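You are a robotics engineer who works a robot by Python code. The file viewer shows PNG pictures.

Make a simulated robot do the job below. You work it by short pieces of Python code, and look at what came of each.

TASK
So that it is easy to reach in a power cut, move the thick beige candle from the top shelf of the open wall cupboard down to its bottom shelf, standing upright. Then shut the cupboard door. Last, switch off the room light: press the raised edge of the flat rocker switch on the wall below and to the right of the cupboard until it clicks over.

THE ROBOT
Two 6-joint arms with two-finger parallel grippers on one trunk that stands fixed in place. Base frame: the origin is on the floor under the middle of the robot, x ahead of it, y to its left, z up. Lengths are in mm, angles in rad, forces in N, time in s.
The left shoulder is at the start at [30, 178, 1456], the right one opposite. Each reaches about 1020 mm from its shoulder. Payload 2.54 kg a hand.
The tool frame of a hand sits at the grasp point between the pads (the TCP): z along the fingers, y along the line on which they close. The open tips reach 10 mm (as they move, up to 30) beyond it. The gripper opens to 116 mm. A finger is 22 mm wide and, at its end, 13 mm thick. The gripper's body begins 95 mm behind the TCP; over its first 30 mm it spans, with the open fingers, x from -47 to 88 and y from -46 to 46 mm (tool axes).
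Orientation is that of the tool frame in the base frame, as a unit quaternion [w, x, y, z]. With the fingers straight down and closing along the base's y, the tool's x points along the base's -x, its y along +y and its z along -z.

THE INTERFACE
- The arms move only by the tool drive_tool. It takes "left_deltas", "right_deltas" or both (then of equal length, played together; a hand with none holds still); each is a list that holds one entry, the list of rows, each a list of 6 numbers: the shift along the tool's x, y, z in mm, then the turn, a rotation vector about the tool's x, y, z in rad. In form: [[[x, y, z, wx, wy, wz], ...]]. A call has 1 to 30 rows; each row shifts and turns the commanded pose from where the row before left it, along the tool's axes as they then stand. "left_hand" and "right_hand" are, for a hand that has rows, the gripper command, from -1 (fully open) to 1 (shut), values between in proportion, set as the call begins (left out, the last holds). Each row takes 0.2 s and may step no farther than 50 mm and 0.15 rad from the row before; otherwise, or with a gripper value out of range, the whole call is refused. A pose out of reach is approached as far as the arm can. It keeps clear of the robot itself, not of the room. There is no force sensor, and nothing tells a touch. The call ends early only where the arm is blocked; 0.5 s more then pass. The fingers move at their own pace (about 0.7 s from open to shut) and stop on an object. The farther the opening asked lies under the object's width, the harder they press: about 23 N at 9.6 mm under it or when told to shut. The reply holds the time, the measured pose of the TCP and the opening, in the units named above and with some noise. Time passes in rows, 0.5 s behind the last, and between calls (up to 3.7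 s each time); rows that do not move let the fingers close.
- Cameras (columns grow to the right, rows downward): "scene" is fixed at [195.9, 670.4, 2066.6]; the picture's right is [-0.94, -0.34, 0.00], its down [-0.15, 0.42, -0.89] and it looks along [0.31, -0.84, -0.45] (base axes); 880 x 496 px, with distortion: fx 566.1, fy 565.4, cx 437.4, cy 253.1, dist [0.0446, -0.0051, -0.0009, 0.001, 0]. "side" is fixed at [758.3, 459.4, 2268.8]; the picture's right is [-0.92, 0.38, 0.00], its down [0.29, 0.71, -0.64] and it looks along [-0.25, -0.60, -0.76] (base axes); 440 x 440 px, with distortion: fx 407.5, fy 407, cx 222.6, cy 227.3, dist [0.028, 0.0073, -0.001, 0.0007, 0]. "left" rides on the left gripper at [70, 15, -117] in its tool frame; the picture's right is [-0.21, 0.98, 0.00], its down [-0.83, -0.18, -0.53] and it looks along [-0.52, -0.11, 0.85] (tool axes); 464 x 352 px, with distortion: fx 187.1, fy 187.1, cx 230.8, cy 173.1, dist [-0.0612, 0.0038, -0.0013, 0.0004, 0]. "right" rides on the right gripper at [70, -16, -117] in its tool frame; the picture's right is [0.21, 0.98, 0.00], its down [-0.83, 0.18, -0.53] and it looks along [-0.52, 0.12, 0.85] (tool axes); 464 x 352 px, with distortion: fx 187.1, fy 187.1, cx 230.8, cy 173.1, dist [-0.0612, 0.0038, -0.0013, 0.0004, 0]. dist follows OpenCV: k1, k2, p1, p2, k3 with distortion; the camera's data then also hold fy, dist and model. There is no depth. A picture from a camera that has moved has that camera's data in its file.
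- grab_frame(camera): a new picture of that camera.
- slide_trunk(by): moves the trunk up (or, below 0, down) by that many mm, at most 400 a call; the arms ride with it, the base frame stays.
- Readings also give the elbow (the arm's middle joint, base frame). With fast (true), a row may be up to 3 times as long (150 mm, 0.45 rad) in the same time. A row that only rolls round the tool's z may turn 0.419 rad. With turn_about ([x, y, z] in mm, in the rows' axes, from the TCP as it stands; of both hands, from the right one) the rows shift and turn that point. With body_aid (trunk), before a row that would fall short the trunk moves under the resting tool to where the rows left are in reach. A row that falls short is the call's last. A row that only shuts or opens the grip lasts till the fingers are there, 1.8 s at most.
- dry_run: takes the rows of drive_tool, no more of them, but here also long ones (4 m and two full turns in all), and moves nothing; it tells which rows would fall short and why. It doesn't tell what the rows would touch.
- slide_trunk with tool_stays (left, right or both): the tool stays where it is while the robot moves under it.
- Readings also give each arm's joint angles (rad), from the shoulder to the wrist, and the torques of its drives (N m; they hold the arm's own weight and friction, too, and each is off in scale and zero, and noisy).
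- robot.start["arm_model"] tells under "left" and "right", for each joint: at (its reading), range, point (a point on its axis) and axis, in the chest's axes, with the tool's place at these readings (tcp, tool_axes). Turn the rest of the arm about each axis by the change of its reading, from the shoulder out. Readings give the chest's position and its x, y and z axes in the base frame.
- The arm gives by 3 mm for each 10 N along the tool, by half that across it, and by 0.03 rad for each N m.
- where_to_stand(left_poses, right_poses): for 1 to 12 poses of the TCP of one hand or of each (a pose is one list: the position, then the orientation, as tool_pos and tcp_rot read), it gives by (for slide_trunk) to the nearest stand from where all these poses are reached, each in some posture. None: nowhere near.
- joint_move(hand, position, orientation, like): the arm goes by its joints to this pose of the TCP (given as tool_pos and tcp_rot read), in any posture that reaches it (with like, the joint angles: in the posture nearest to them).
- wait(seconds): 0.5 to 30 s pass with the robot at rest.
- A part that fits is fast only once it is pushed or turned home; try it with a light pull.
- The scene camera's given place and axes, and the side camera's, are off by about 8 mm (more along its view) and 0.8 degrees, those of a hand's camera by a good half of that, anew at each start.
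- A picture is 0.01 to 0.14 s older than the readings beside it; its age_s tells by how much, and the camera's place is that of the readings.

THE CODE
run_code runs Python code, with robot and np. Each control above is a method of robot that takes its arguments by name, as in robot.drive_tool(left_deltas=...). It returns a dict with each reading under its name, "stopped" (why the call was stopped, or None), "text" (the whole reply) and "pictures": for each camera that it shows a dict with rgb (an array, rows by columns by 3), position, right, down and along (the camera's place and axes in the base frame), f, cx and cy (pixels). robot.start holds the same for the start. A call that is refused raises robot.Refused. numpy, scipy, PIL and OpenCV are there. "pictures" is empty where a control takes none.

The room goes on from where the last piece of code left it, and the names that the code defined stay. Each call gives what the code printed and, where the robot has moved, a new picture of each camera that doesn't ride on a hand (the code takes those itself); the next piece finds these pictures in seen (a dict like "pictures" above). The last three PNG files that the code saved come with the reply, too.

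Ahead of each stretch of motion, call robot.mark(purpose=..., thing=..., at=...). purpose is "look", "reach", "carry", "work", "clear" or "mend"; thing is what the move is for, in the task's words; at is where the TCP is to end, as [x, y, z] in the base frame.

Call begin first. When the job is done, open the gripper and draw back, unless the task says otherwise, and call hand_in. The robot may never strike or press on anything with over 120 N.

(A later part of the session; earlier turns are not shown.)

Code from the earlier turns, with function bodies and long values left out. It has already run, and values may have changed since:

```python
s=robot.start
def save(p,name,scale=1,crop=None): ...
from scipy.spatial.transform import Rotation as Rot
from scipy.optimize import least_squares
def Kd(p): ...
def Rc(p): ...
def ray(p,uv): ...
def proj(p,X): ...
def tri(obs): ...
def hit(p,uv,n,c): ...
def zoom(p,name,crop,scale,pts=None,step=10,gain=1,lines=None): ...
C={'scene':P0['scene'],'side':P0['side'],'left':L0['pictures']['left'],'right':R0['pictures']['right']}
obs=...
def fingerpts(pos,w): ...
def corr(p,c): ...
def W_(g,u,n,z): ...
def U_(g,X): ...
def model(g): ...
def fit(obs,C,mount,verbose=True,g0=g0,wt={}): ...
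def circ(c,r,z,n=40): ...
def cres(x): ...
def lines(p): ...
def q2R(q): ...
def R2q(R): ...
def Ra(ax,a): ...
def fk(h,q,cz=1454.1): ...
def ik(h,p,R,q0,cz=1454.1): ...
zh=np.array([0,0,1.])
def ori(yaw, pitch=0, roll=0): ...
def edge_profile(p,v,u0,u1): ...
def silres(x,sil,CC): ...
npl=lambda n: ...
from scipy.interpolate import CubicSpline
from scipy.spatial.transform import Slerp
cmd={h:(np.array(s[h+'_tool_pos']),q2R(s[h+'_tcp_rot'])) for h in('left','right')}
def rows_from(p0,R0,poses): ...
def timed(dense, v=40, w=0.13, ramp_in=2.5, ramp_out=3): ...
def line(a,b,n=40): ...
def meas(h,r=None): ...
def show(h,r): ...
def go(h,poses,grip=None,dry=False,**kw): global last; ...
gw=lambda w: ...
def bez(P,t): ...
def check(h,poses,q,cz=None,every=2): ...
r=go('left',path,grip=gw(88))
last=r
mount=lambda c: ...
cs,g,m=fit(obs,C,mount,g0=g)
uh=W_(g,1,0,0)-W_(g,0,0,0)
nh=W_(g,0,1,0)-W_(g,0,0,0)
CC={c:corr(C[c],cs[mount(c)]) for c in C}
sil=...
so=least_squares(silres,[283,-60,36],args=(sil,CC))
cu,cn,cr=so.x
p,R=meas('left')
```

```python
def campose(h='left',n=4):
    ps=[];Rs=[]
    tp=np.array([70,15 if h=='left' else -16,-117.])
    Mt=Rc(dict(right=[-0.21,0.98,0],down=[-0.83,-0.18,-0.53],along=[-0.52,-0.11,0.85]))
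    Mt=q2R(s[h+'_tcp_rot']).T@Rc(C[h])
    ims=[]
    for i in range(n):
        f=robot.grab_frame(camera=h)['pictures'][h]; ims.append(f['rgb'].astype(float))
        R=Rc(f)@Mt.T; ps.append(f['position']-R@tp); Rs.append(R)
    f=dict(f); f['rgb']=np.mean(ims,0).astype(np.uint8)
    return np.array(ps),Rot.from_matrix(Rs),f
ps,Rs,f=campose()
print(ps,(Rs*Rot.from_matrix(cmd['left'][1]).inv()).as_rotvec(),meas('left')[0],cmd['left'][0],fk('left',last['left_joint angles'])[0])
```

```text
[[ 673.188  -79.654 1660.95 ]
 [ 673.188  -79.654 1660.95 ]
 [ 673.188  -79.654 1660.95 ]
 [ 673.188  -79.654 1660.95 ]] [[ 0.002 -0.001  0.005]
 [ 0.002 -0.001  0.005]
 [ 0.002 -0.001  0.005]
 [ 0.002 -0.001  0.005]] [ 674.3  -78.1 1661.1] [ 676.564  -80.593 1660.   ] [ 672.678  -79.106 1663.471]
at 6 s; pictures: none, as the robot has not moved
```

```python
cmd['left']=(ps[0].copy(),cmd['left'][1]); Rg=cmd['left'][1]
pc=W_(g,cu,cn,1661); print(Rg.T@(pc-ps[0]))
pg=pc-8*Rg[:,2]+2.3*Rg[:,1]
print(Rg.T@(pg-ps[0]))
robot.mark(purpose='reach',thing='thick beige candle',at=[float(a) for a in pg])
path=timed(line(cmd['left'],(pg,Rg)),v=22,ramp_in=2,ramp_out=4)
r=go('left',path)
if not r['stopped']:
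    r=go('left',[cmd['left']],grip=1)
    ps,Rs,f=campose(n=2); C['left2']=f; zoom(f,'a.png',(0,0,464,352),2,step=20,gain=1.2)
```

```text
[  0.05   -0.321 130.232]
[  0.05    1.979 122.232]
stopped None t 8.0 | UNZ [ 281.3  -51.7 1662.9] err [2.7 1.9 1.9] [-0.    -0.     0.003] w 87.8 
 q [-0.353, 0.471, 0.0, 1.904, 1.581, 0.171, 1.559] tq [-0.72, -25.27, 0.41, -12.87, 0.57, -0.05, -0.35] chest [3.0, -0.8, 1454.6]
stopped None t 9.6 | UNZ [ 281.3  -51.9 1663.1] err [2.8 1.8 2.1] [ 0.     0.001 -0.002] w 70.6 
 q [-0.351, 0.471, 0.0, 1.901, 1.571, 0.175, 1.569] tq [0.1, -26.31, 0.04, -12.69, 0.47, -0.09, -0.33] chest [2.9, -1.0, 1454.6]
at 10 s; pictures: scene, side, a.png
```

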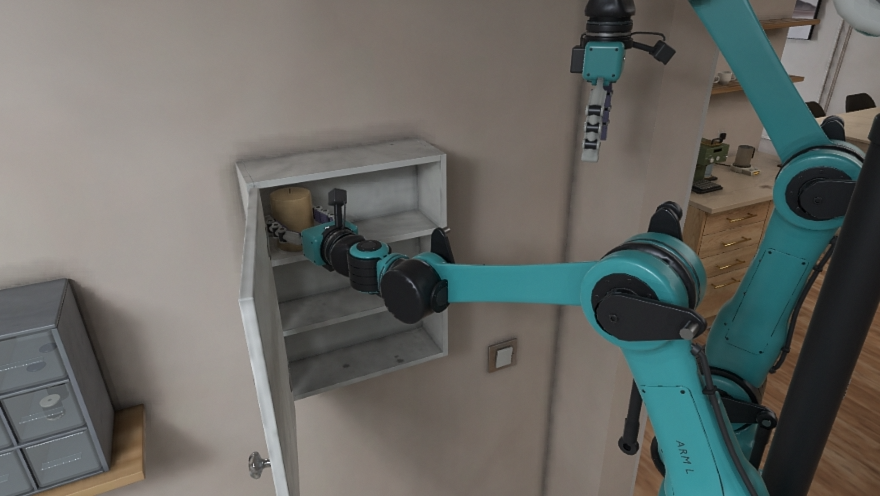

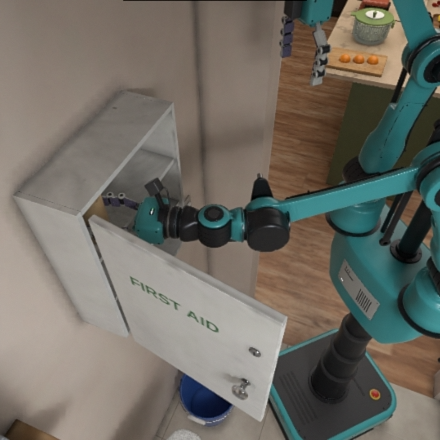

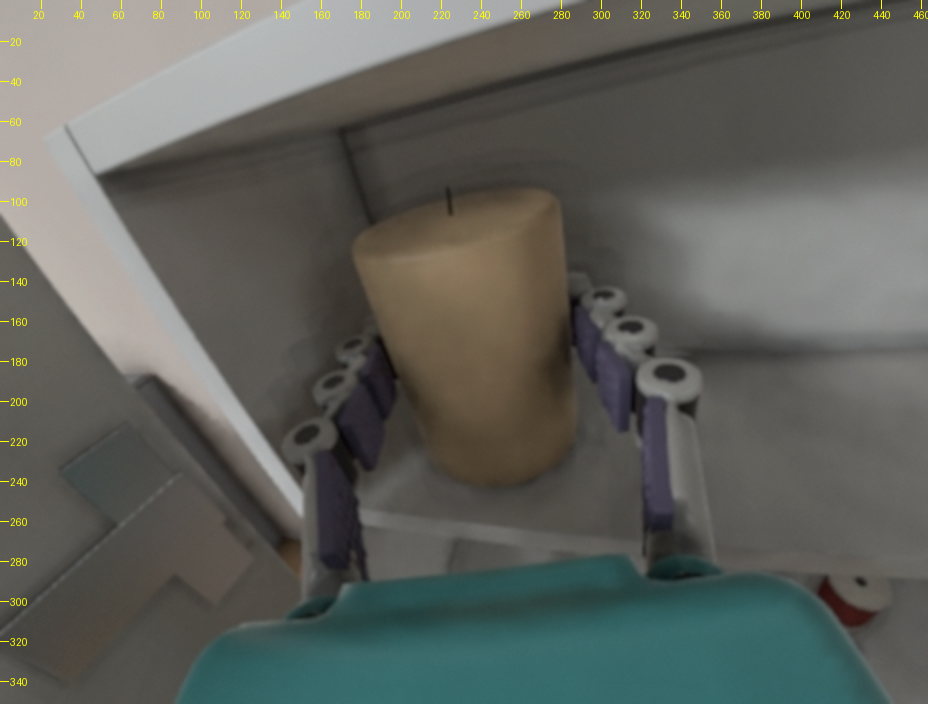

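```python
def rounded(P,rad,ds=2.):
    P=[np.array(p,float) for p in P]; out=[P[0]]
    for i in range(1,len(P)-1):
        a,b,c=P[i-1],P[i],P[i+1]; r=rad[i-1]
        e=b+(a-b)/np.linalg.norm(a-b)*r; f=b+(c-b)/np.linalg.norm(c-b)*r
        out+=[bez([e,b,f],t) for t in np.linspace(0,1,20)]
    out.append(P[-1]); out=np.array(out)
    c=np.r_[0,np.cumsum(np.linalg.norm(np.diff(out,axis=0),axis=1)+1e-9)]
    S=np.linspace(0,c[-1],int(c[-1]/ds)+2)
    return np.array([np.interp(S,c,out[:,i]) for i in range(3)]).T,S
sm=lambda t:(lambda x:x*x*(3-2*x))(np.clip(t,0,1))
CC['left2']=corr(C['left2'],cs['left'])
p2=ps[0]; print('tcp from cam',U_(g,p2), U_(g,meas('left')[0]))
print('wick',U_(g,hit(CC['left2'],(225,106.3),zh,1708.8)),'rim',U_(g,hit(CC['left2'],(249,243),zh,g['z1'])))
cmd['left']=((p2+meas('left')[0])/2,cmd['left'][1])
pa=cmd['left'][0]; zgrip=pa[2]-g['z1']; zfl=1310.5; print('grip height',zgrip)
Rp=ori(5)
pplace=W_(g,238,-55,zfl+zgrip)-8*Rp[:,2]
hov=pplace+13*zh
A1=pa+13*zh; A2=A1-140*Rg[:,2]; A3=hov-135*Rp[:,2]
Pts,S=rounded([pa,A1,A2,A3,hov],[6,30,30])
sl=Slerp([0,1],Rot.from_matrix([Rg,Rp]))
dense=[(p,sl(sm((a-150)/270)).as_matrix()) for p,a in zip(Pts,S)]
vprof=lambda t:np.interp(t*S[-1],[0,12,50,120,160,220,370,430,470,520,600],[7,9,26,26,24,40,40,22,22,24,20])
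path=timed(dense,v=vprof,ramp_in=1.5,ramp_out=3)
check('left',path,last['left_joint angles'],every=1)
go('left',path,dry=True);
```

```text
tcp from cam [ 279.838  -52.408 1662.505] [ 281.255  -51.857 1663.1  ]
wick [ 284.272  -66.057 1708.8  ] rim [ 277.204  -27.772 1608.54 ]
grip height 54.262435661307336
0 [ 281.  -52. 1665.] wr [ 218.  185. 1665.] el [  46.  556. 1770.] [-0.35  0.48  0.    1.9   1.57  0.17  1.57] 0.0
1 [ 280.  -52. 1672.] wr [ 218.  185. 1672.] el [  45.  558. 1771.] [-0.35  0.47  0.    1.88  1.57  0.17  1.57] 0.0
2 [ 279.  -45. 1676.] wr [ 216.  192. 1676.] el [  42.  565. 1774.] [-0.35  0.45  0.    1.88  1.57  0.18  1.57] 0.0
3 [ 275.  -32. 1676.] wr [ 212.  205. 1676.] el [  38.  575. 1780.] [-0.34  0.41  0.    1.89  1.57  0.18  1.57] 0.0
4 [ 270.  -12. 1676.] wr [ 207.  225. 1676.] el [  31.  592. 1787.] [-0.34  0.36  0.    1.92  1.57  0.19  1.57] 0.0
5 [ 263.   12. 1676.] wr [ 201.  249. 1676.] el [  23.  612. 1794.] [-0.33  0.3   0.    1.94  1.57  0.2   1.57] 0.0
6 [ 257.   36. 1676.] wr [ 194.  273. 1676.] el [  14.  632. 1800.] [-0.32  0.23  0.    1.96  1.57  0.21  1.57] 0.0
7 [ 251.   60. 1675.] wr [ 188.  297. 1675.] el [   5.  652. 1805.] [-0.31  0.17  0.    1.98  1.57  0.22  1.57] 0.0
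8 [ 245.   79. 1664.] wr [ 182.  316. 1664.] el [  -1.  664. 1807.] [-0.3   0.13  0.    2.02  1.57  0.23  1.57] 0.0
9 [ 242.   84. 1641.] wr [ 181.  321. 1641.] el [   2.  658. 1806.] [-0.3   0.15  0.    2.1   1.57  0.23  1.57] 0.0
10 [ 240.   84. 1610.] wr [ 182.  322. 1610.] el [  11.  643. 1803.] [-0.29  0.2   0.    2.2   1.57  0.25  1.57] 0.0
11 [ 238.   85. 1573.] wr [ 186.  324. 1573.] el [  24.  620. 1796.] [-0.28  0.27  0.    2.33  1.57  0.29  1.57] 0.0
12 [ 236.   85. 1535.] wr [ 192.  326. 1535.] el [  40.  594. 1786.] [-0.27  0.37  0.    2.45  1.57  0.34  1.57] 0.0
13 [ 233.   86. 1497.] wr [ 199.  328. 1497.] el [  59.  566. 1771.] [-0.25  0.47  0.    2.57  1.57  0.39  1.57] 0.0
14 [ 231.   86. 1458.] wr [ 204.  330. 1458.] el [  78.  538. 1752.] [-0.24  0.58  0.    2.69  1.57  0.43  1.57] 0.0
15 [ 228.   87. 1423.] wr [ 206.  331. 1423.] el [  95.  512. 1729.] [-0.23  0.69  0.    2.79  1.57  0.46  1.57] 0.0
16 [ 227.   86. 1396.] wr [ 205.  330. 1396.] el [ 106.  493. 1709.] [-0.24  0.77  0.    2.86  1.57  0.46  1.57] 0.0
17 [ 227.   72. 1380.] wr [ 206.  316. 1380.] el [ 110.  479. 1694.] [-0.25  0.83  0.    2.87  1.57  0.44  1.57] 0.0
18 [ 229.   51. 1378.] wr [ 207.  295. 1378.] el [ 108.  471. 1688.] [-0.27  0.86  0.    2.82  1.57  0.42  1.57] 0.0
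19 [ 231.   30. 1378.] wr [ 209.  274. 1378.] el [ 106.  465. 1682.] [-0.29  0.88  0.    2.77  1.57  0.41  1.57] 0.0
20 [ 232.    8. 1378.] wr [ 211.  252. 1378.] el [ 105.  458. 1676.] [-0.31  0.9   0.    2.72  1.57  0.39  1.57] 0.0
21 [ 234.  -15. 1378.] wr [ 213.  229. 1378.] el [ 103.  451. 1669.] [-0.32  0.92  0.    2.67  1.57  0.37  1.57] 0.0
22 [ 236.  -33. 1378.] wr [ 215.  211. 1378.] el [ 102.  445. 1662.] [-0.34  0.95  0.    2.63  1.57  0.36  1.57] 0.0
23 [ 237.  -44. 1378.] wr [ 216.  201. 1378.] el [ 102.  442. 1658.] [-0.34  0.96  0.    2.6   1.57  0.35  1.57] 0.0
24 [ 237.  -47. 1378.] wr [ 216.  197. 1378.] el [ 101.  441. 1657.] [-0.34  0.97  0.    2.6   1.57  0.35  1.57] 0.0
25 rows; max 38.3 0.036
every row is in reach
at 10 s; pictures: scene, side
```

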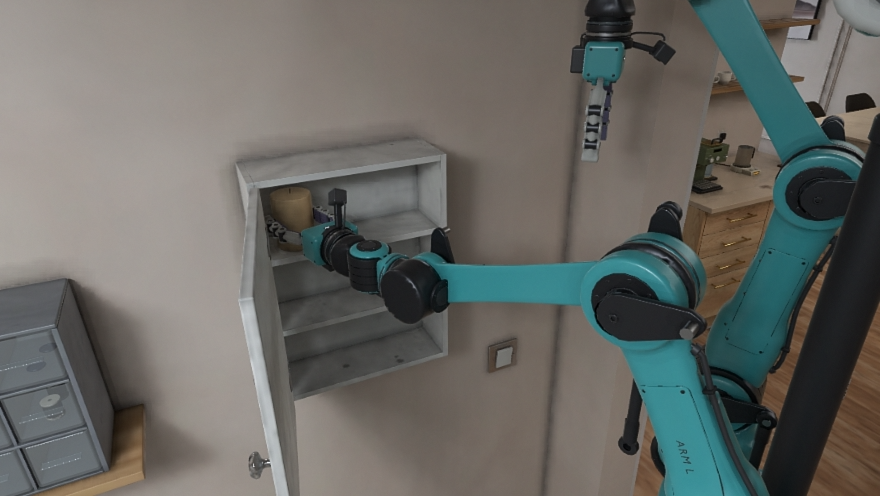

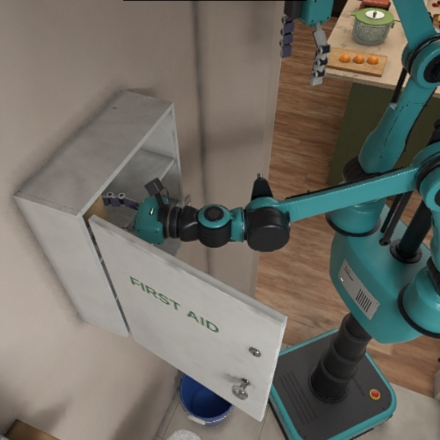

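```python
robot.mark(purpose='carry',thing='thick beige candle',at=[float(a) for a in pplace])
r=go('left',path)
ps,Rs,f=campose(n=2); C['left3']=f; CC['left3']=corr(f,cs['left']); print(U_(g,ps[0]))
zoom(f,'a.png',(0,0,464,352),3,step=20,gain=1.3)
```

```text
stopped None t 15.0 | UNZ [ 235.7  -47.6 1377.1] err [-0.8 -1.6 -0.7] [ 0.002 -0.002  0.   ] w 70.6 
 q [-0.346, 0.958, 0.0, 2.601, 1.58, 0.349, 1.557] tq [-0.63, -30.14, -0.41, -8.74, 1.21, 0.03, -0.31] chest [4.8, -2.3, 1454.8]
[ 237.581  -47.869 1376.855]
at 15 s; pictures: scene, side, a.png
```

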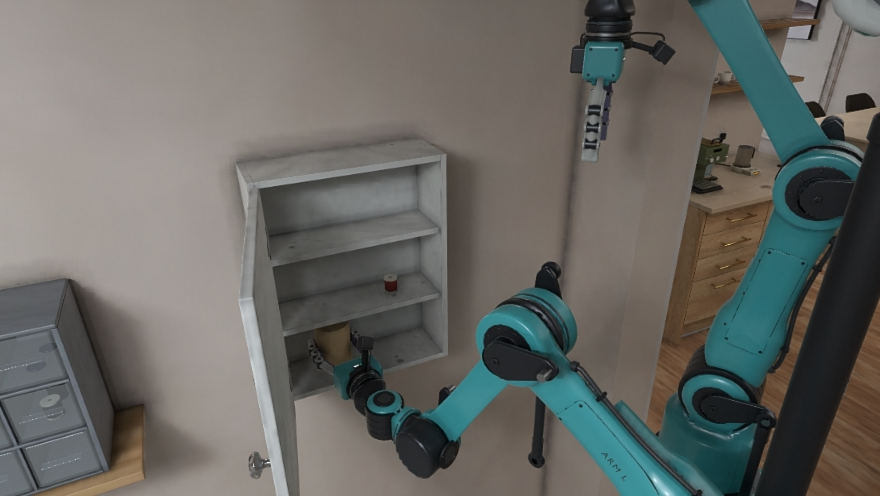

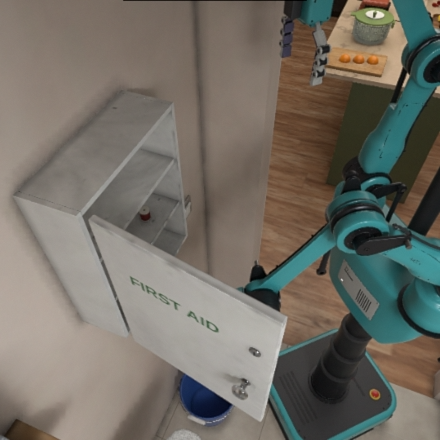

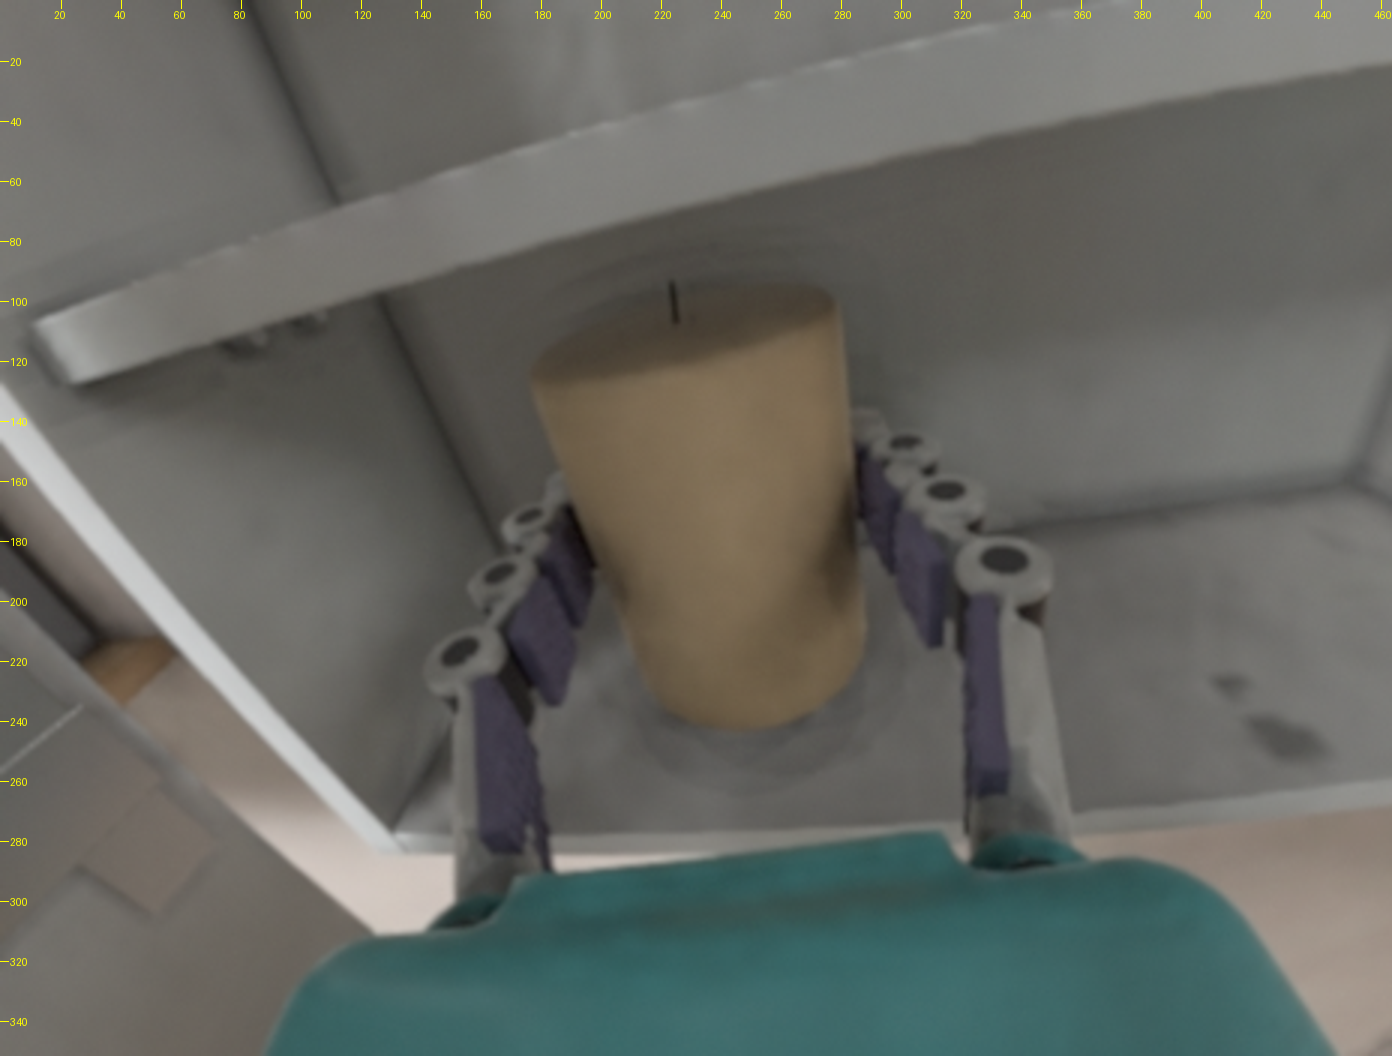

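```python
for uv in[(131,277.3),(200,277.7),(290,275),(360,270.5),(455,259.5)]: print('edge',U_(g,hit(CC['left3'],uv,*npl(0))))
print(U_(g,tri([(CC['left3'],(428,245.5)),(CC['scene'],(399.7,360.3)),(CC['left'],(185.3,172.3))])[0]))
for uv in[(200,257.5),(290,267.5)]: print('top shelf edge',U_(g,hit(CC['left2'],uv,*npl(-8))))
for uv in[(100,73.5),(200,42),(300,13.5)]: print('mid shelf edge',U_(g,hit(CC['left3'],uv,*npl(-8))))
print('rim',U_(g,hit(CC['left3'],(249,243),zh,ps[0][2]-zgrip)), ps[0][2]-zgrip)
```

```text
edge [ 342.775   -0.    1315.624]
edge [ 279.31    -0.    1314.463]
edge [ 210.948   -0.    1313.765]
edge [ 163.763   -0.    1313.49 ]
edge [ 102.676   -0.    1314.753]
[ 107.605  -14.876 1309.9  ]
top shelf edge [ 312.456   -8.    1612.29 ]
top shelf edge [ 244.735   -8.    1612.632]
mid shelf edge [ 279.199   -8.    1459.144]
mid shelf edge [ 233.996   -8.    1458.951]
mid shelf edge [ 198.296   -8.    1459.464]
rim [ 239.404  -23.421 1322.593] 1322.5926483761557
at 15 s; pictures: none, as the robot has not moved
```

```python
p,R=cmd['left']
r=go('left',[(p-d*zh,R) for d in(4,9,12.5,14)])
ps,Rs,f=campose(n=2); C['left4']=f; print(U_(g,ps[0]))
zoom(f,'a.png',(100,60,400,300),3,step=20,gain=1.3)
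```

```text
stopped None t 16.1 | UNZ [ 236.9  -47.3 1363.1] err [-0.1 -0.5 -0.7] [ 0.001 -0.     0.002] w 70.6 
 q [-0.346, 0.991, 0.0, 2.623, 1.578, 0.349, 1.56] tq [-0.56, -29.24, -0.07, -7.53, 0.55, 0.17, -0.36] chest [3.3, -1.2, 1455.3]
[ 237.332  -47.081 1362.323]
at 16 s; pictures: scene, side, a.png
```

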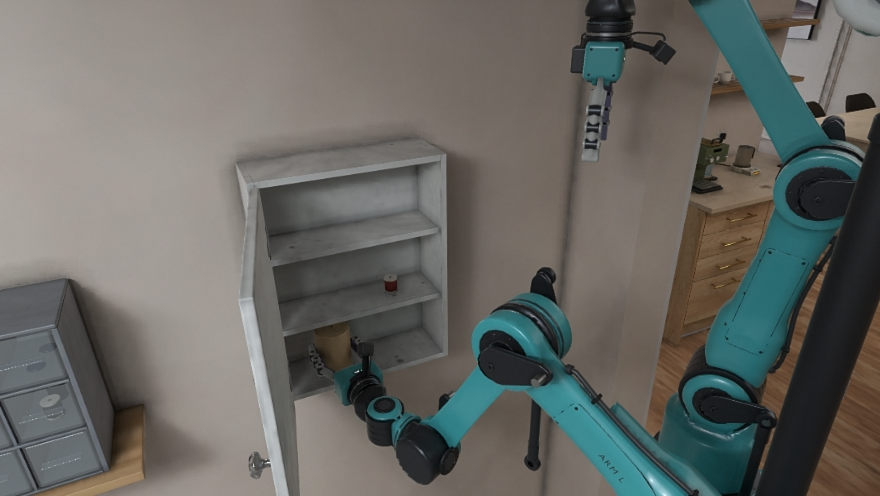

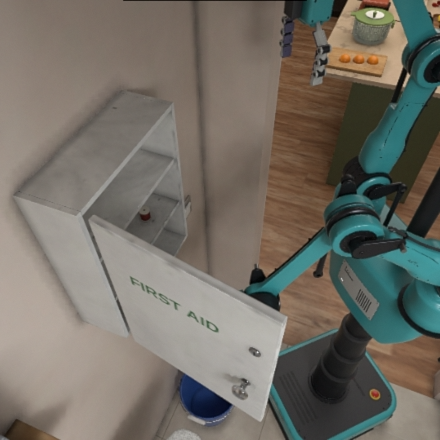

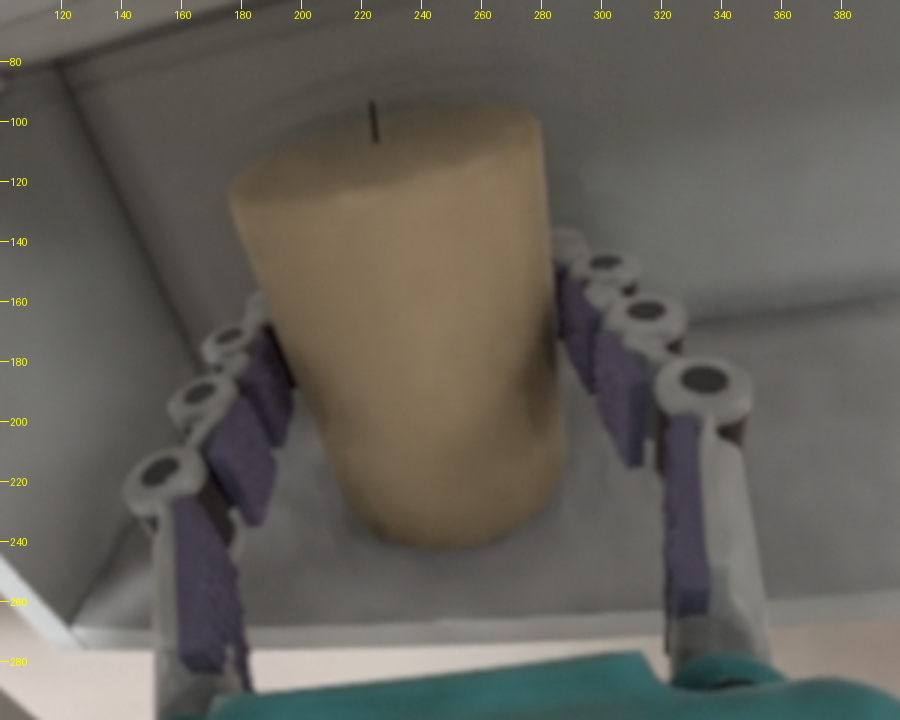

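```python
CC['left4']=corr(C['left4'],cs['left'])
for uv in[(124,268.3),(200,268.7),(290,266.3),(390,257)]: print('edge',U_(g,hit(CC['left4'],uv,*npl(0))))
a3=C['left3']['rgb'].astype(float); a4=C['left4']['rgb'].astype(float); a2=C['left2']['rgb'].astype(float)
for a in(a2,a3,a4): print(a[232:262,244:254].mean((1,2)).round().astype(int))
# door check
S4=seen
zoom(S4['side'],'a.png',(60,190,300,440),4,step=20)
for k in['doorTO','doorTI','doorBI','doorHTo','doorHTi','doorHBi','knob']: print(k,U_(g,m[k]).round(1))
```

```text
edge [ 342.179   -0.    1313.655]
edge [ 275.344   -0.    1311.364]
edge [ 210.106   -0.    1309.346]
edge [ 146.498   -0.    1311.025]
[49 49 49 48 47 46 45 44 42 40 40 40 42 45 47 49 52 53 53 55 56 57 58 60 61 62 62 63 64 65]
[69 69 69 69 68 67 67 66 64 63 61 60 61 62 61 61 61 62 63 63 63 63 63 64 66 68 70 70 70 69]
[61 59 58 57 56 54 52 50 48 46 45 46 50 52 54 56 58 59 59 60 61 63 65 67 68 69 70 71 72 72]
doorTO [ 419.1  371.  1757.7]
doorTI [ 405.8  371.7 1756.4]
doorBI [ 406.6  373.3 1304.9]
doorHTo [ 356.4   20.6 1756.1]
doorHTi [ 343.8   21.7 1756.1]
doorHBi [ 343.    24.9 1305.8]
knob [ 436.5  323.7 1484.6]
at 16 s; pictures: a.png
```

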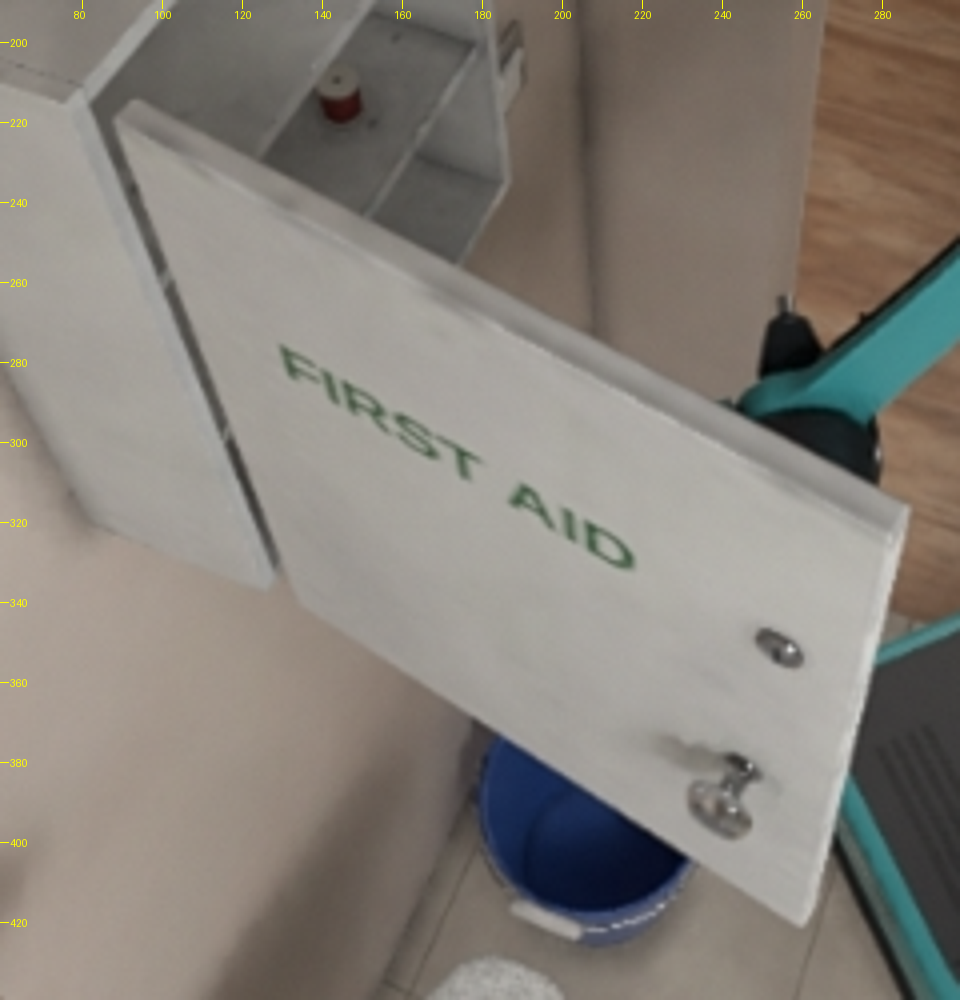

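```python
H=np.array([356.,19.]); PH0=100.2
def door_axes(ph):
    a=np.radians(ph); return np.array([-np.cos(a),np.sin(a)]),np.array([np.sin(a),np.cos(a)])
def door_dist(X,ph):
    e,mm=door_axes(ph); x=U_(g,X); d=x[:2]-H; a,b=d@e,d@mm
    return np.linalg.norm([max(-a,a-357,0),max(-15-b,b,0),max(1300-x[2],x[2]-1758,0)])
def hand_sph(p,R,w=0):
    tip=30 if w<10 else 15
    S=[((0,sy*(w/2+6),tip-7),8) for sy in(1,-1)]+[((0,sy*(w/2+12),tip-d),12) for sy in(1,-1) for d in(29,53,77)]
    S+=[((sx*30,sy*30,-112),20) for sx in(1,-1) for sy in(1,-1)]+[((75,15,-125),28),((0,0,-170),45),((0,0,-245),60)]
    return [(p+R@np.array(c),r) for c,r in S]
def clear_door(p,R,ph,w=0): return min(door_dist(c,ph)-r for c,r in hand_sph(p,R,w))
ZD=1408; PIT=12; RR=300
def push_pose(ph,yaw,off=0.,rr=RR):
    e,mm=door_axes(ph); R=ori(yaw,PIT); c=H+rr*e+off*mm; X=W_(g,c[0],c[1],ZD); m3=mm[0]*uh+mm[1]*nh
    sup=12*abs(R[:,1]@m3)+9*abs(R[:,0]@m3)
    return X+sup*m3-30*R[:,2],R
yawf=lambda ph:np.interp(ph,[0,100],[-12,-30])
p,R=cmd['left']
back=(p-125*R[:,2]+5*zh,R)
ret=timed(line(cmd['left'],back),v=32,ramp_in=2.5,ramp_out=2)
pe,Re=push_pose(PH0,yawf(PH0),off=14)
print(U_(g,back[0]),U_(g,pe))
K=[U_(g,back[0]),(262,190,1390),(312,315,1405),(372,415,1412),(438,440,1415),(466,400,1415),U_(g,pe)]
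K=np.array([W_(g,*k) for k in K]); tt=np.r_[0,np.cumsum(np.linalg.norm(np.diff(K,axis=0),axis=1))]; sp=CubicSpline(tt,K,bc_type='natural')
around=[(sp(a),ori(5+(-30-5)*sm(a/tt[-1]*1.05),PIT*sm(a/230))) for a in np.linspace(0,tt[-1],120)]
around[0]=back
apath=timed(around,v=lambda t:np.interp(t,[0,.55,.75,1],[42,42,28,22]),ramp_in=2,ramp_out=2.5)
q=check('left',ret,last['left_joint angles'],every=3)
q=check('left',apath,q,every=1)
print([round(clear_door(p,R,PH0,w=(100 if i<4 else 0))) for i,(p,R) in enumerate(apath)])
arc=[push_pose(PH0,yawf(PH0),off=o) for o in np.linspace(14,0,8)[:-1]]+[push_pose(ph,yawf(ph)) for ph in np.linspace(PH0,0,150)]
ppath=timed(arc,v=lambda t:np.interp(t,[0,.06,.2,.8,.93,1],[9,10,27,27,14,9]),ramp_in=1,ramp_out=2)
q=check('left',ppath,q,every=2); print(len(ret),len(apath),len(ppath))
go('left',ret+apath,dry=True)
go('left',(ret+apath)[1::2]+ppath[1::2],dry=True);
```

```text
[ 226.408   77.494 1368.762] [ 449.312  335.081 1414.237]
0 [ 237.  -42. 1364.] wr [ 215.  202. 1364.] el [ 105.  436. 1649.] [-0.34  1.    0.    2.63  1.57  0.36  1.57] 0.0
3 [ 231.   25. 1367.] wr [ 210.  269. 1367.] el [ 109.  457. 1673.] [-0.29  0.91  0.    2.79  1.57  0.4   1.57] 0.0
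6 [ 226.   77. 1369.] wr [ 205.  322. 1369.] el [ 115.  473. 1686.] [-0.25  0.86  0.    2.91  1.57  0.45  1.57] 0.0
0 [ 229.   87. 1371.] wr [ 208.  331. 1371.] el [ 118.  478. 1689.] [-0.23  0.85  0.    2.92  1.57  0.47  1.57] 0.0
1 [ 238.  116. 1377.] wr [ 219.  361. 1381.] el [ 125.  495. 1701.] [-0.17  0.81  0.    2.94  1.54  0.54  1.6 ] 0.0
2 [ 250.  155. 1384.] wr [ 238.  399. 1399.] el [ 132.  524. 1719.] [-0.08  0.73  0.    2.94  1.47  0.66  1.65] 0.0
3 [ 263.  194. 1391.] wr [ 262.  437. 1419.] el [ 135.  557. 1737.] [0.03 0.66 0.   2.91 1.41 0.82 1.68] 0.0
4 [ 278.  232. 1396.] wr [ 291.  473. 1437.] el [ 136.  587. 1750.] [0.15 0.59 0.   2.86 1.37 1.   1.68] 0.0
5 [ 293.  270. 1401.] wr [ 321.  508. 1450.] el [ 139.  612. 1757.] [0.27 0.55 0.   2.8  1.35 1.18 1.66] 0.0
6 [ 309.  308. 1404.] wr [ 353.  543. 1455.] el [ 148.  631. 1758.] [0.38 0.55 0.   2.75 1.36 1.36 1.62] 0.0
7 [ 325.  346. 1407.] wr [ 386.  578. 1458.] el [ 160.  648. 1755.] [0.49 0.57 0.   2.71 1.36 1.53 1.58] 0.0
8 [ 344.  381. 1410.] wr [ 421.  608. 1461.] el [ 173.  662. 1749.] [0.57 0.6  0.   2.65 1.36 1.68 1.55] 0.0
9 [ 366.  410. 1412.] wr [ 455.  632. 1463.] el [ 187.  673. 1740.] [0.64 0.64 0.   2.59 1.36 1.8  1.52] 0.0
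10 [ 391.  430. 1413.] wr [ 489.  649. 1464.] el [ 201.  680. 1730.] [0.68 0.69 0.   2.52 1.35 1.88 1.5 ] 0.0
11 [ 418.  441. 1414.] wr [ 523.  657. 1465.] el [ 216.  684. 1717.] [0.7  0.74 0.   2.45 1.35 1.93 1.49] 0.0
12 [ 443.  437. 1415.] wr [ 555.  649. 1466.] el [ 231.  680. 1702.] [0.69 0.8  0.   2.38 1.35 1.95 1.49] 0.0
13 [ 460.  418. 1415.] wr [ 575.  628. 1466.] el [ 241.  671. 1690.] [0.66 0.85 0.   2.33 1.35 1.94 1.49] 0.0
14 [ 467.  394. 1415.] wr [ 585.  603. 1466.] el [ 246.  660. 1683.] [0.62 0.88 0.   2.3  1.35 1.91 1.49] 0.0
15 [ 464.  371. 1415.] wr [ 584.  579. 1466.] el [ 246.  649. 1681.] [0.58 0.89 0.   2.29 1.35 1.88 1.5 ] 0.0
16 [ 457.  351. 1414.] wr [ 577.  558. 1465.] el [ 242.  640. 1682.] [0.55 0.88 0.   2.3  1.35 1.85 1.51] 0.0
17 [ 451.  339. 1414.] wr [ 571.  546. 1465.] el [ 240.  635. 1683.] [0.53 0.87 0.   2.3  1.35 1.83 1.51] 0.0
18 [ 449.  335. 1414.] wr [ 569.  543. 1465.] el [ 239.  633. 1684.] [0.52 0.87 0.   2.31 1.35 1.82 1.52] 0.0
[54, 50, 44, 37, 63, 47, 36, 46, 37, 29, 30, 38, 40, 31, 24, 23, 17, 13, 12]
0 [ 445.  336. 1414.] wr [ 565.  543. 1465.] el [ 237.  633. 1686.] [0.52 0.86 0.   2.32 1.35 1.82 1.52] 0.0
2 [ 427.  339. 1414.] wr [ 546.  548. 1465.] el [ 228.  635. 1697.] [0.52 0.82 0.   2.36 1.35 1.81 1.52] 0.0
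4 [ 403.  343. 1414.] wr [ 519.  553. 1465.] el [ 215.  638. 1710.] [0.51 0.77 0.   2.42 1.36 1.8  1.52] 0.0
6 [ 368.  345. 1414.] wr [ 479.  557. 1465.] el [ 196.  640. 1727.] [0.5  0.7  0.   2.5  1.36 1.77 1.53] 0.0
8 [ 317.  341. 1414.] wr [ 422.  556. 1465.] el [ 170.  640. 1746.] [0.47 0.61 0.   2.61 1.36 1.7  1.54] 0.0
10 [ 266.  328. 1414.] wr [ 365.  547. 1465.] el [ 145.  636. 1761.] [0.4  0.53 0.   2.7  1.36 1.61 1.56] 0.0
12 [ 219.  307. 1414.] wr [ 311.  528. 1465.] el [ 121.  628. 1771.] [0.3  0.48 0.   2.78 1.36 1.48 1.59] 0.0
14 [ 175.  278. 1414.] wr [ 260.  502. 1465.] el [ 100.  617. 1777.] [0.17 0.44 0.   2.84 1.35 1.32 1.63] 0.0
16 [ 137.  242. 1414.] wr [ 216.  468. 1465.] el [  81.  602. 1779.] [0.01 0.42 0.   2.86 1.34 1.13 1.67] 0.0
18 [ 106.  200. 1414.] wr [ 178.  428. 1465.] el [  64.  585. 1778.] [-0.16  0.43  0.    2.85  1.31  0.95  1.72] 0.0
20 [  83.  153. 1414.] wr [ 148.  384. 1465.] el [  51.  566. 1774.] [-0.3   0.46  0.    2.81  1.27  0.78  1.79] 0.0
22 [  70.  112. 1414.] wr [ 129.  345. 1465.] el [  43.  549. 1768.] [-0.39  0.5   0.    2.76  1.23  0.67  1.84] 0.0
24 [  65.   83. 1414.] wr [ 119.  317. 1465.] el [  39.  537. 1762.] [-0.43  0.53  0.    2.72  1.2   0.61  1.88] 0.0
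26 [  63.   61. 1414.] wr [ 114.  295. 1465.] el [  36.  528. 1757.] [-0.46  0.55  0.    2.68  1.18  0.57  1.91] 0.0
28 [  62.   52. 1414.] wr [ 112.  286. 1465.] el [  36.  524. 1755.] [-0.47  0.57  0.    2.67  1.17  0.56  1.92] 0.0
7 19 29
26 rows; max 41.3 0.076
left hand would fall short: row 9 (row 9: joint 3 at its end (1 is at the shoulder); short by 32.0 mm and 0.017 rad; another posture of the arm reaches the last pose; with body_aid the robot looks for a place from which the rows are in reach)
27 rows; max 82.6 0.146
left hand would fall short: row 5 (row 5: joint 3 at its end (1 is at the shoulder); short by 73.0 mm and 0.07 rad; another posture of the arm reaches the last pose; with body_aid the robot looks for a place from which the rows are in reach)
at 16 s; pictures: scene, side
```

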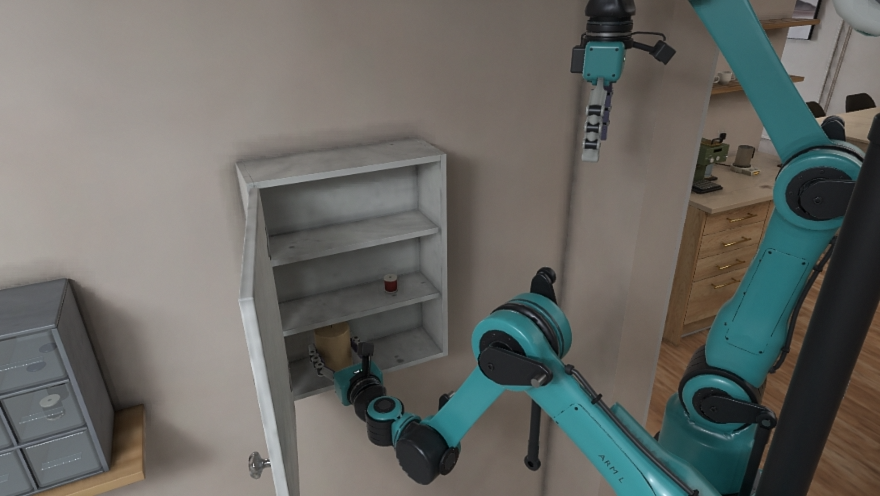

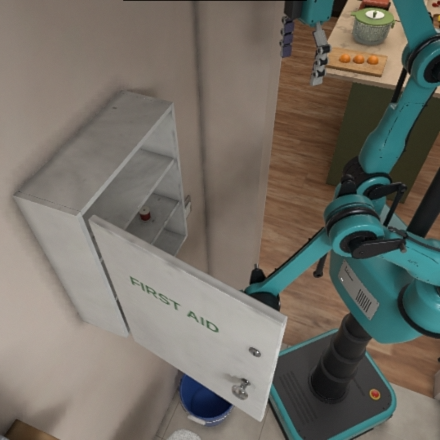

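```python
p,R=cmd['left']
ret_d=[(p-120*t*R[:,2]+22*sm((t-0.2)/0.8*0.9)/sm(0.9)*zh,ori(5,7*sm((t-0.2)/0.8))) for t in np.linspace(0,1,50)]
back=ret_d[-1]
ret=timed(ret_d,v=32,ramp_in=2.5,ramp_out=2)
K=[U_(g,back[0]),(262,190,1408),(310,315,1414),(370,415,1414),(436,440,1414),(464,400,1414),U_(g,pe)]
K=np.array([W_(g,*k) for k in K]); tt=np.r_[0,np.cumsum(np.linalg.norm(np.diff(K,axis=0),axis=1))]; sp=CubicSpline(tt,K,bc_type='natural')
around=[(sp(a),ori(5+(-30-5)*sm(a/tt[-1]*1.05),7+(PIT-7)*np.sin(min(1,a/160)*np.pi/2))) for a in np.linspace(0,tt[-1],120)]
apath=timed(around,v=lambda t:np.interp(t,[0,.55,.75,1],[42,42,28,22]),ramp_in=2,ramp_out=2.5)
q=check('left',ret,last['left_joint angles'],every=1)
q=check('left',apath,q,every=2)
print([round(clear_door(p,R,PH0,w=(100 if i<4 else 0))) for i,(p,R) in enumerate(apath)])
go('left',ret+apath,dry=True)
go('left',(ret+apath)[1::2]+ppath[::2],dry=True);
```

```text
0 [ 237.  -42. 1364.] wr [ 215.  202. 1364.] el [ 105.  436. 1649.] [-0.34  1.    0.    2.63  1.57  0.36  1.57] 0.0
1 [ 236.  -26. 1364.] wr [ 214.  218. 1364.] el [ 106.  441. 1655.] [-0.33  0.98  0.    2.67  1.57  0.37  1.57] 0.0
2 [ 233.   -2. 1366.] wr [ 212.  242. 1370.] el [ 106.  451. 1667.] [-0.31  0.93  0.    2.72  1.53  0.38  1.61] 0.0
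3 [ 231.   23. 1373.] wr [ 210.  266. 1387.] el [ 103.  467. 1687.] [-0.3   0.86  0.    2.74  1.42  0.4   1.71] 0.0
4 [ 229.   47. 1380.] wr [ 208.  290. 1405.] el [  99.  486. 1707.] [-0.28  0.78  0.    2.75  1.33  0.43  1.79] 0.0
5 [ 227.   66. 1385.] wr [ 206.  308. 1414.] el [  97.  498. 1718.] [-0.26  0.74  0.    2.77  1.29  0.45  1.82] 0.0
6 [ 227.   73. 1386.] wr [ 206.  315. 1416.] el [  96.  501. 1721.] [-0.25  0.73  0.    2.78  1.29  0.46  1.82] 0.0
0 [ 230.   82. 1388.] wr [ 209.  324. 1420.] el [  97.  508. 1725.] [-0.24  0.71  0.    2.78  1.28  0.48  1.83] 0.0
2 [ 249.  151. 1402.] wr [ 238.  391. 1447.] el [ 101.  556. 1753.] [-0.09  0.58  0.    2.78  1.27  0.67  1.81] 0.0
4 [ 276.  229. 1412.] wr [ 288.  468. 1463.] el [ 114.  601. 1766.] [0.14 0.5  0.   2.77 1.32 0.99 1.71] 0.0
6 [ 306.  306. 1414.] wr [ 351.  541. 1465.] el [ 138.  634. 1764.] [0.37 0.52 0.   2.73 1.36 1.35 1.62] 0.0
8 [ 341.  380. 1414.] wr [ 418.  607. 1465.] el [ 168.  662. 1752.] [0.57 0.58 0.   2.64 1.36 1.68 1.55] 0.0
10 [ 388.  429. 1414.] wr [ 486.  648. 1465.] el [ 199.  680. 1731.] [0.68 0.68 0.   2.53 1.35 1.87 1.5 ] 0.0
12 [ 440.  438. 1414.] wr [ 552.  650. 1465.] el [ 230.  680. 1703.] [0.69 0.8  0.   2.39 1.34 1.95 1.49] 0.0
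14 [ 465.  395. 1414.] wr [ 583.  604. 1465.] el [ 245.  660. 1684.] [0.62 0.87 0.   2.3  1.35 1.91 1.49] 0.0
16 [ 456.  351. 1414.] wr [ 576.  559. 1465.] el [ 242.  640. 1682.] [0.55 0.88 0.   2.3  1.35 1.85 1.51] 0.0
18 [ 449.  335. 1414.] wr [ 569.  543. 1465.] el [ 239.  633. 1684.] [0.52 0.87 0.   2.31 1.35 1.82 1.52] 0.0
[52, 49, 44, 37, 64, 49, 37, 48, 39, 31, 31, 38, 39, 30, 22, 22, 16, 13, 12]
26 rows; max 41.5 0.072
every row is in reach
28 rows; max 82.9 0.14
every row is in reach
at 16 s; pictures: scene, side
```

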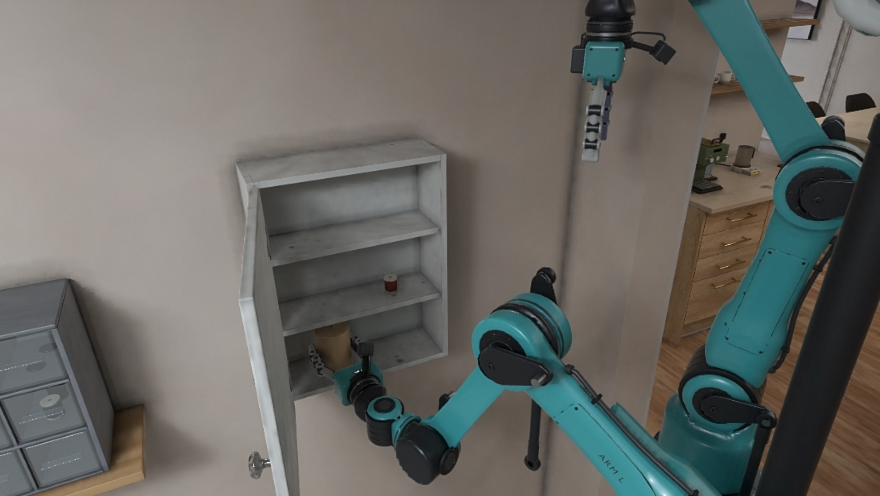

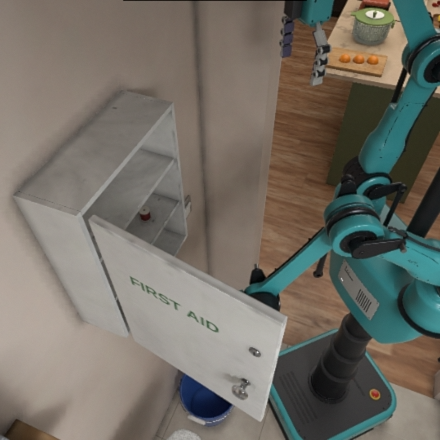

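```python
robot.mark(purpose='clear',thing='thick beige candle',at=[float(a) for a in back[0]])
r=go('left',[cmd['left']]+ret,grip=gw(98))
ps,Rs,f=campose(n=2); C['left5']=f; CC['left5']=corr(f,cs['left']); print(U_(g,ps[0]))
zoom(f,'a.png',(0,0,464,352),2,step=20,gain=1.3,lines=[proj(CC['left5'],circ((238,-58),35.7,z)) for z in(1310,1410)])
```

```text
stopped None t 18.4 | UNZ [ 226.7   73.1 1385.7] err [-0.5  0.4 -0.1] [ 0.003 -0.004  0.006] w 97.7 
 q [-0.255, 0.717, 0.0, 2.78, 1.295, 0.452, 1.813] tq [0.14, -23.99, 0.42, -6.33, 1.03, -0.27, -0.39] chest [2.9, -0.8, 1455.2]
[ 227.342   73.595 1385.016]
at 18 s; pictures: scene, side, a.png
```

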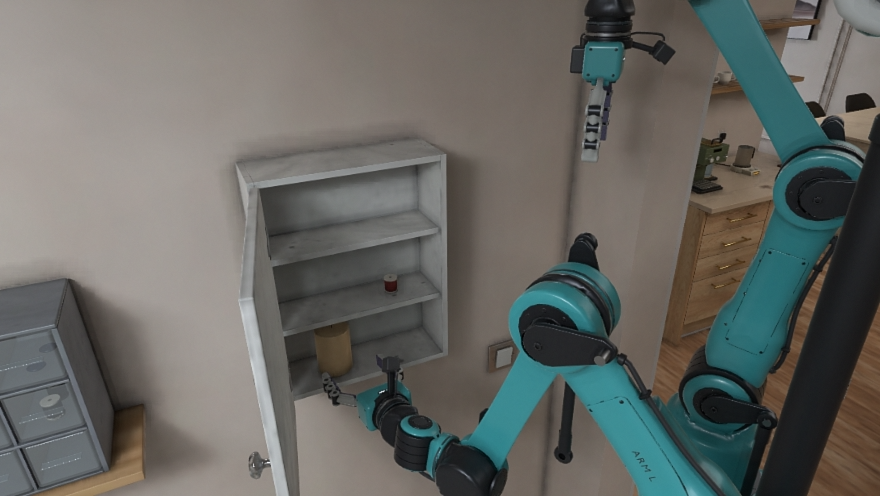

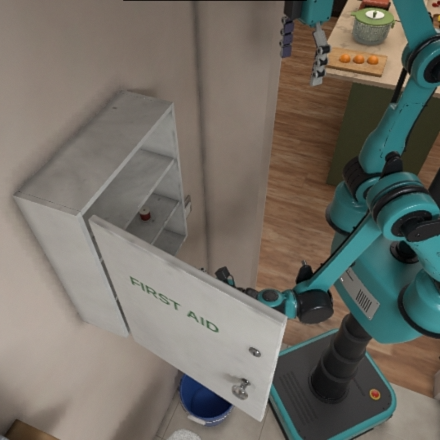

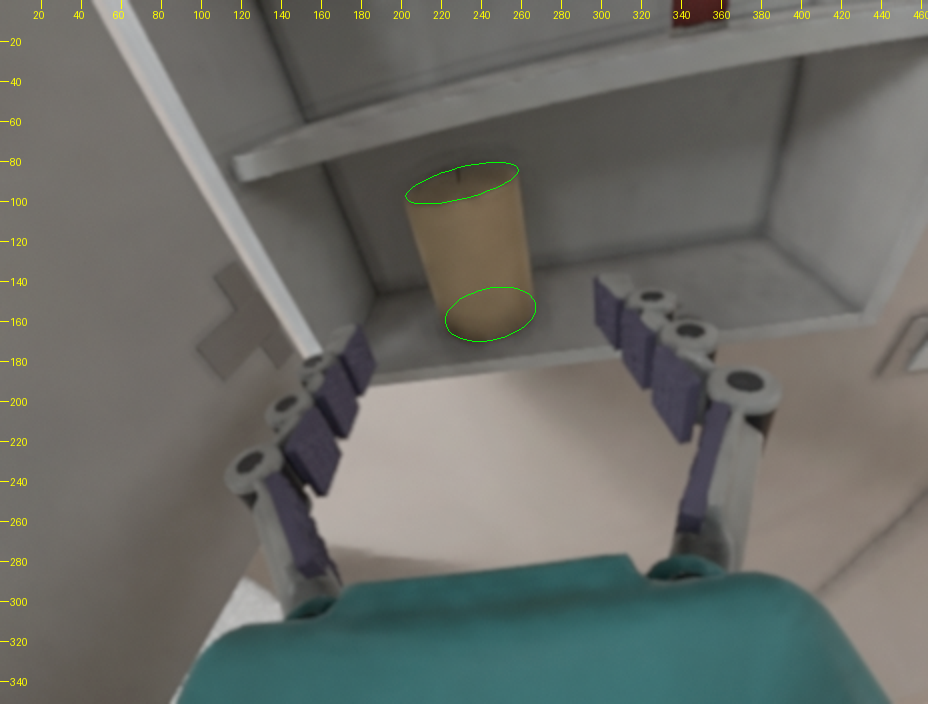

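```python
robot.mark(purpose='reach',thing='cupboard door',at=[float(a) for a in pe])
r=go('left',apath,grip=1)
ps,Rs,f=campose(n=2); C['left6']=f; CC['left6']=corr(f,cs['left']); print(U_(g,ps[0]))
def doorlines(p,ph):
    e,mm=door_axes(ph); L=[]
    for b in(0,-14):
        c=[(0,1757),(357,1757),(357,1301),(0,1301),(0,1757)]
        P=[W_(g,*(H+a*e+b*mm),z) for a,z in c]
        P=np.concatenate([np.linspace(P[i],P[i+1],30) for i in range(4)])
        Xc=(P-p['position'])@Rc(p); ok=(Xc[:,2]>10)&(np.hypot(Xc[:,0],Xc[:,1])<1.9*Xc[:,2])
        uv=proj(p,P); L+=[uv[i:i+2] for i in range(len(P)-1) if ok[i] and ok[i+1]]
    return L
zoom(f,'a.png',(0,0,464,352),2,step=20,gain=1.1,lines=doorlines(CC['left6'],PH0))
```

```text
stopped None t 23.3 | UNZ [ 447.6  334.6 1414. ] err [-0.8 -1.6 -0.2] [-0.003  0.003  0.004] w 0.0 
 q [0.52, 0.857, 0.0, 2.311, 1.356, 1.819, 1.518] tq [-0.57, -28.55, 0.13, -7.83, 1.91, 0.07, -0.29] chest [3.1, 0.5, 1454.4]
[ 448.035  335.588 1415.469]
at 23 s; pictures: scene, side, a.png
```

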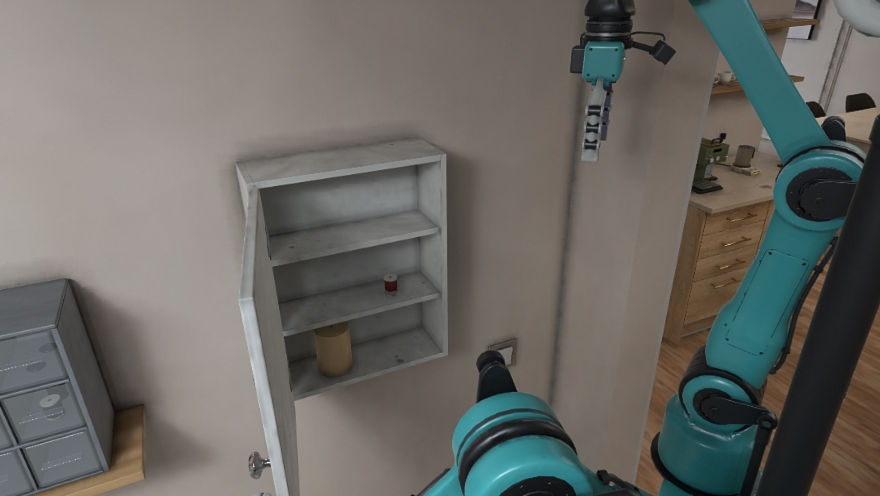

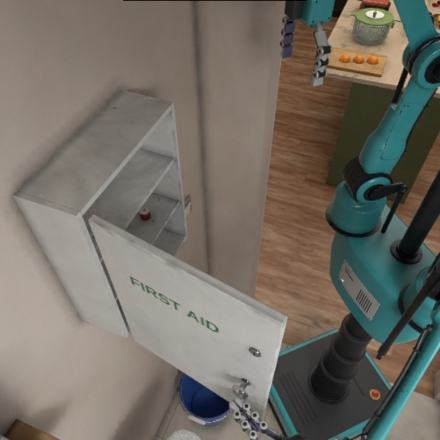

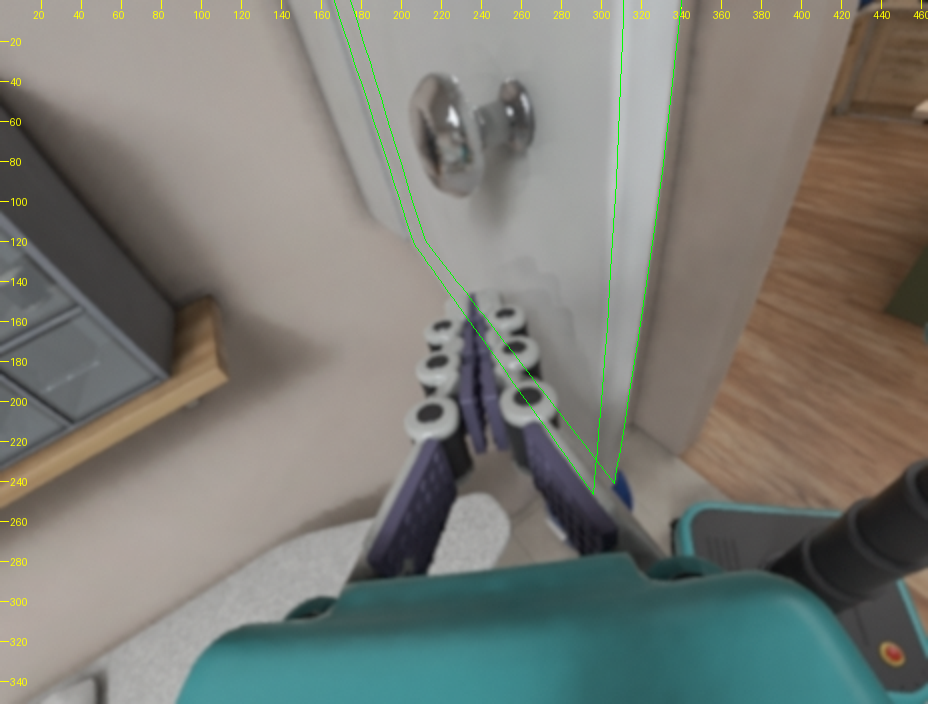

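```python
R=Rs[0].as_matrix(); o,v=ray(CC['left6'],(235,145.5)); o=R.T@(o-ps[0]); v=R.T@v; print('tip',(o+v*(11-o[0])/v[0]).round(1))
for uv in[(304,60),(299,160)]:
    o,v=ray(CC['left6'],uv); print(U_(g,o),U_(g,hit(CC['left6'],uv,*npl(371))))
go('left',ppath,dry=True);
```

```text
tip [11.  -0.8 24.5]
[ 491.855  430.67  1513.174] [ 423.175  371.    1488.393]
[ 491.855  430.67  1513.174] [ 423.853  371.    1433.075]
29 rows; max 26.2 0.015
every row is in reach
at 23 s; pictures: scene, side
```

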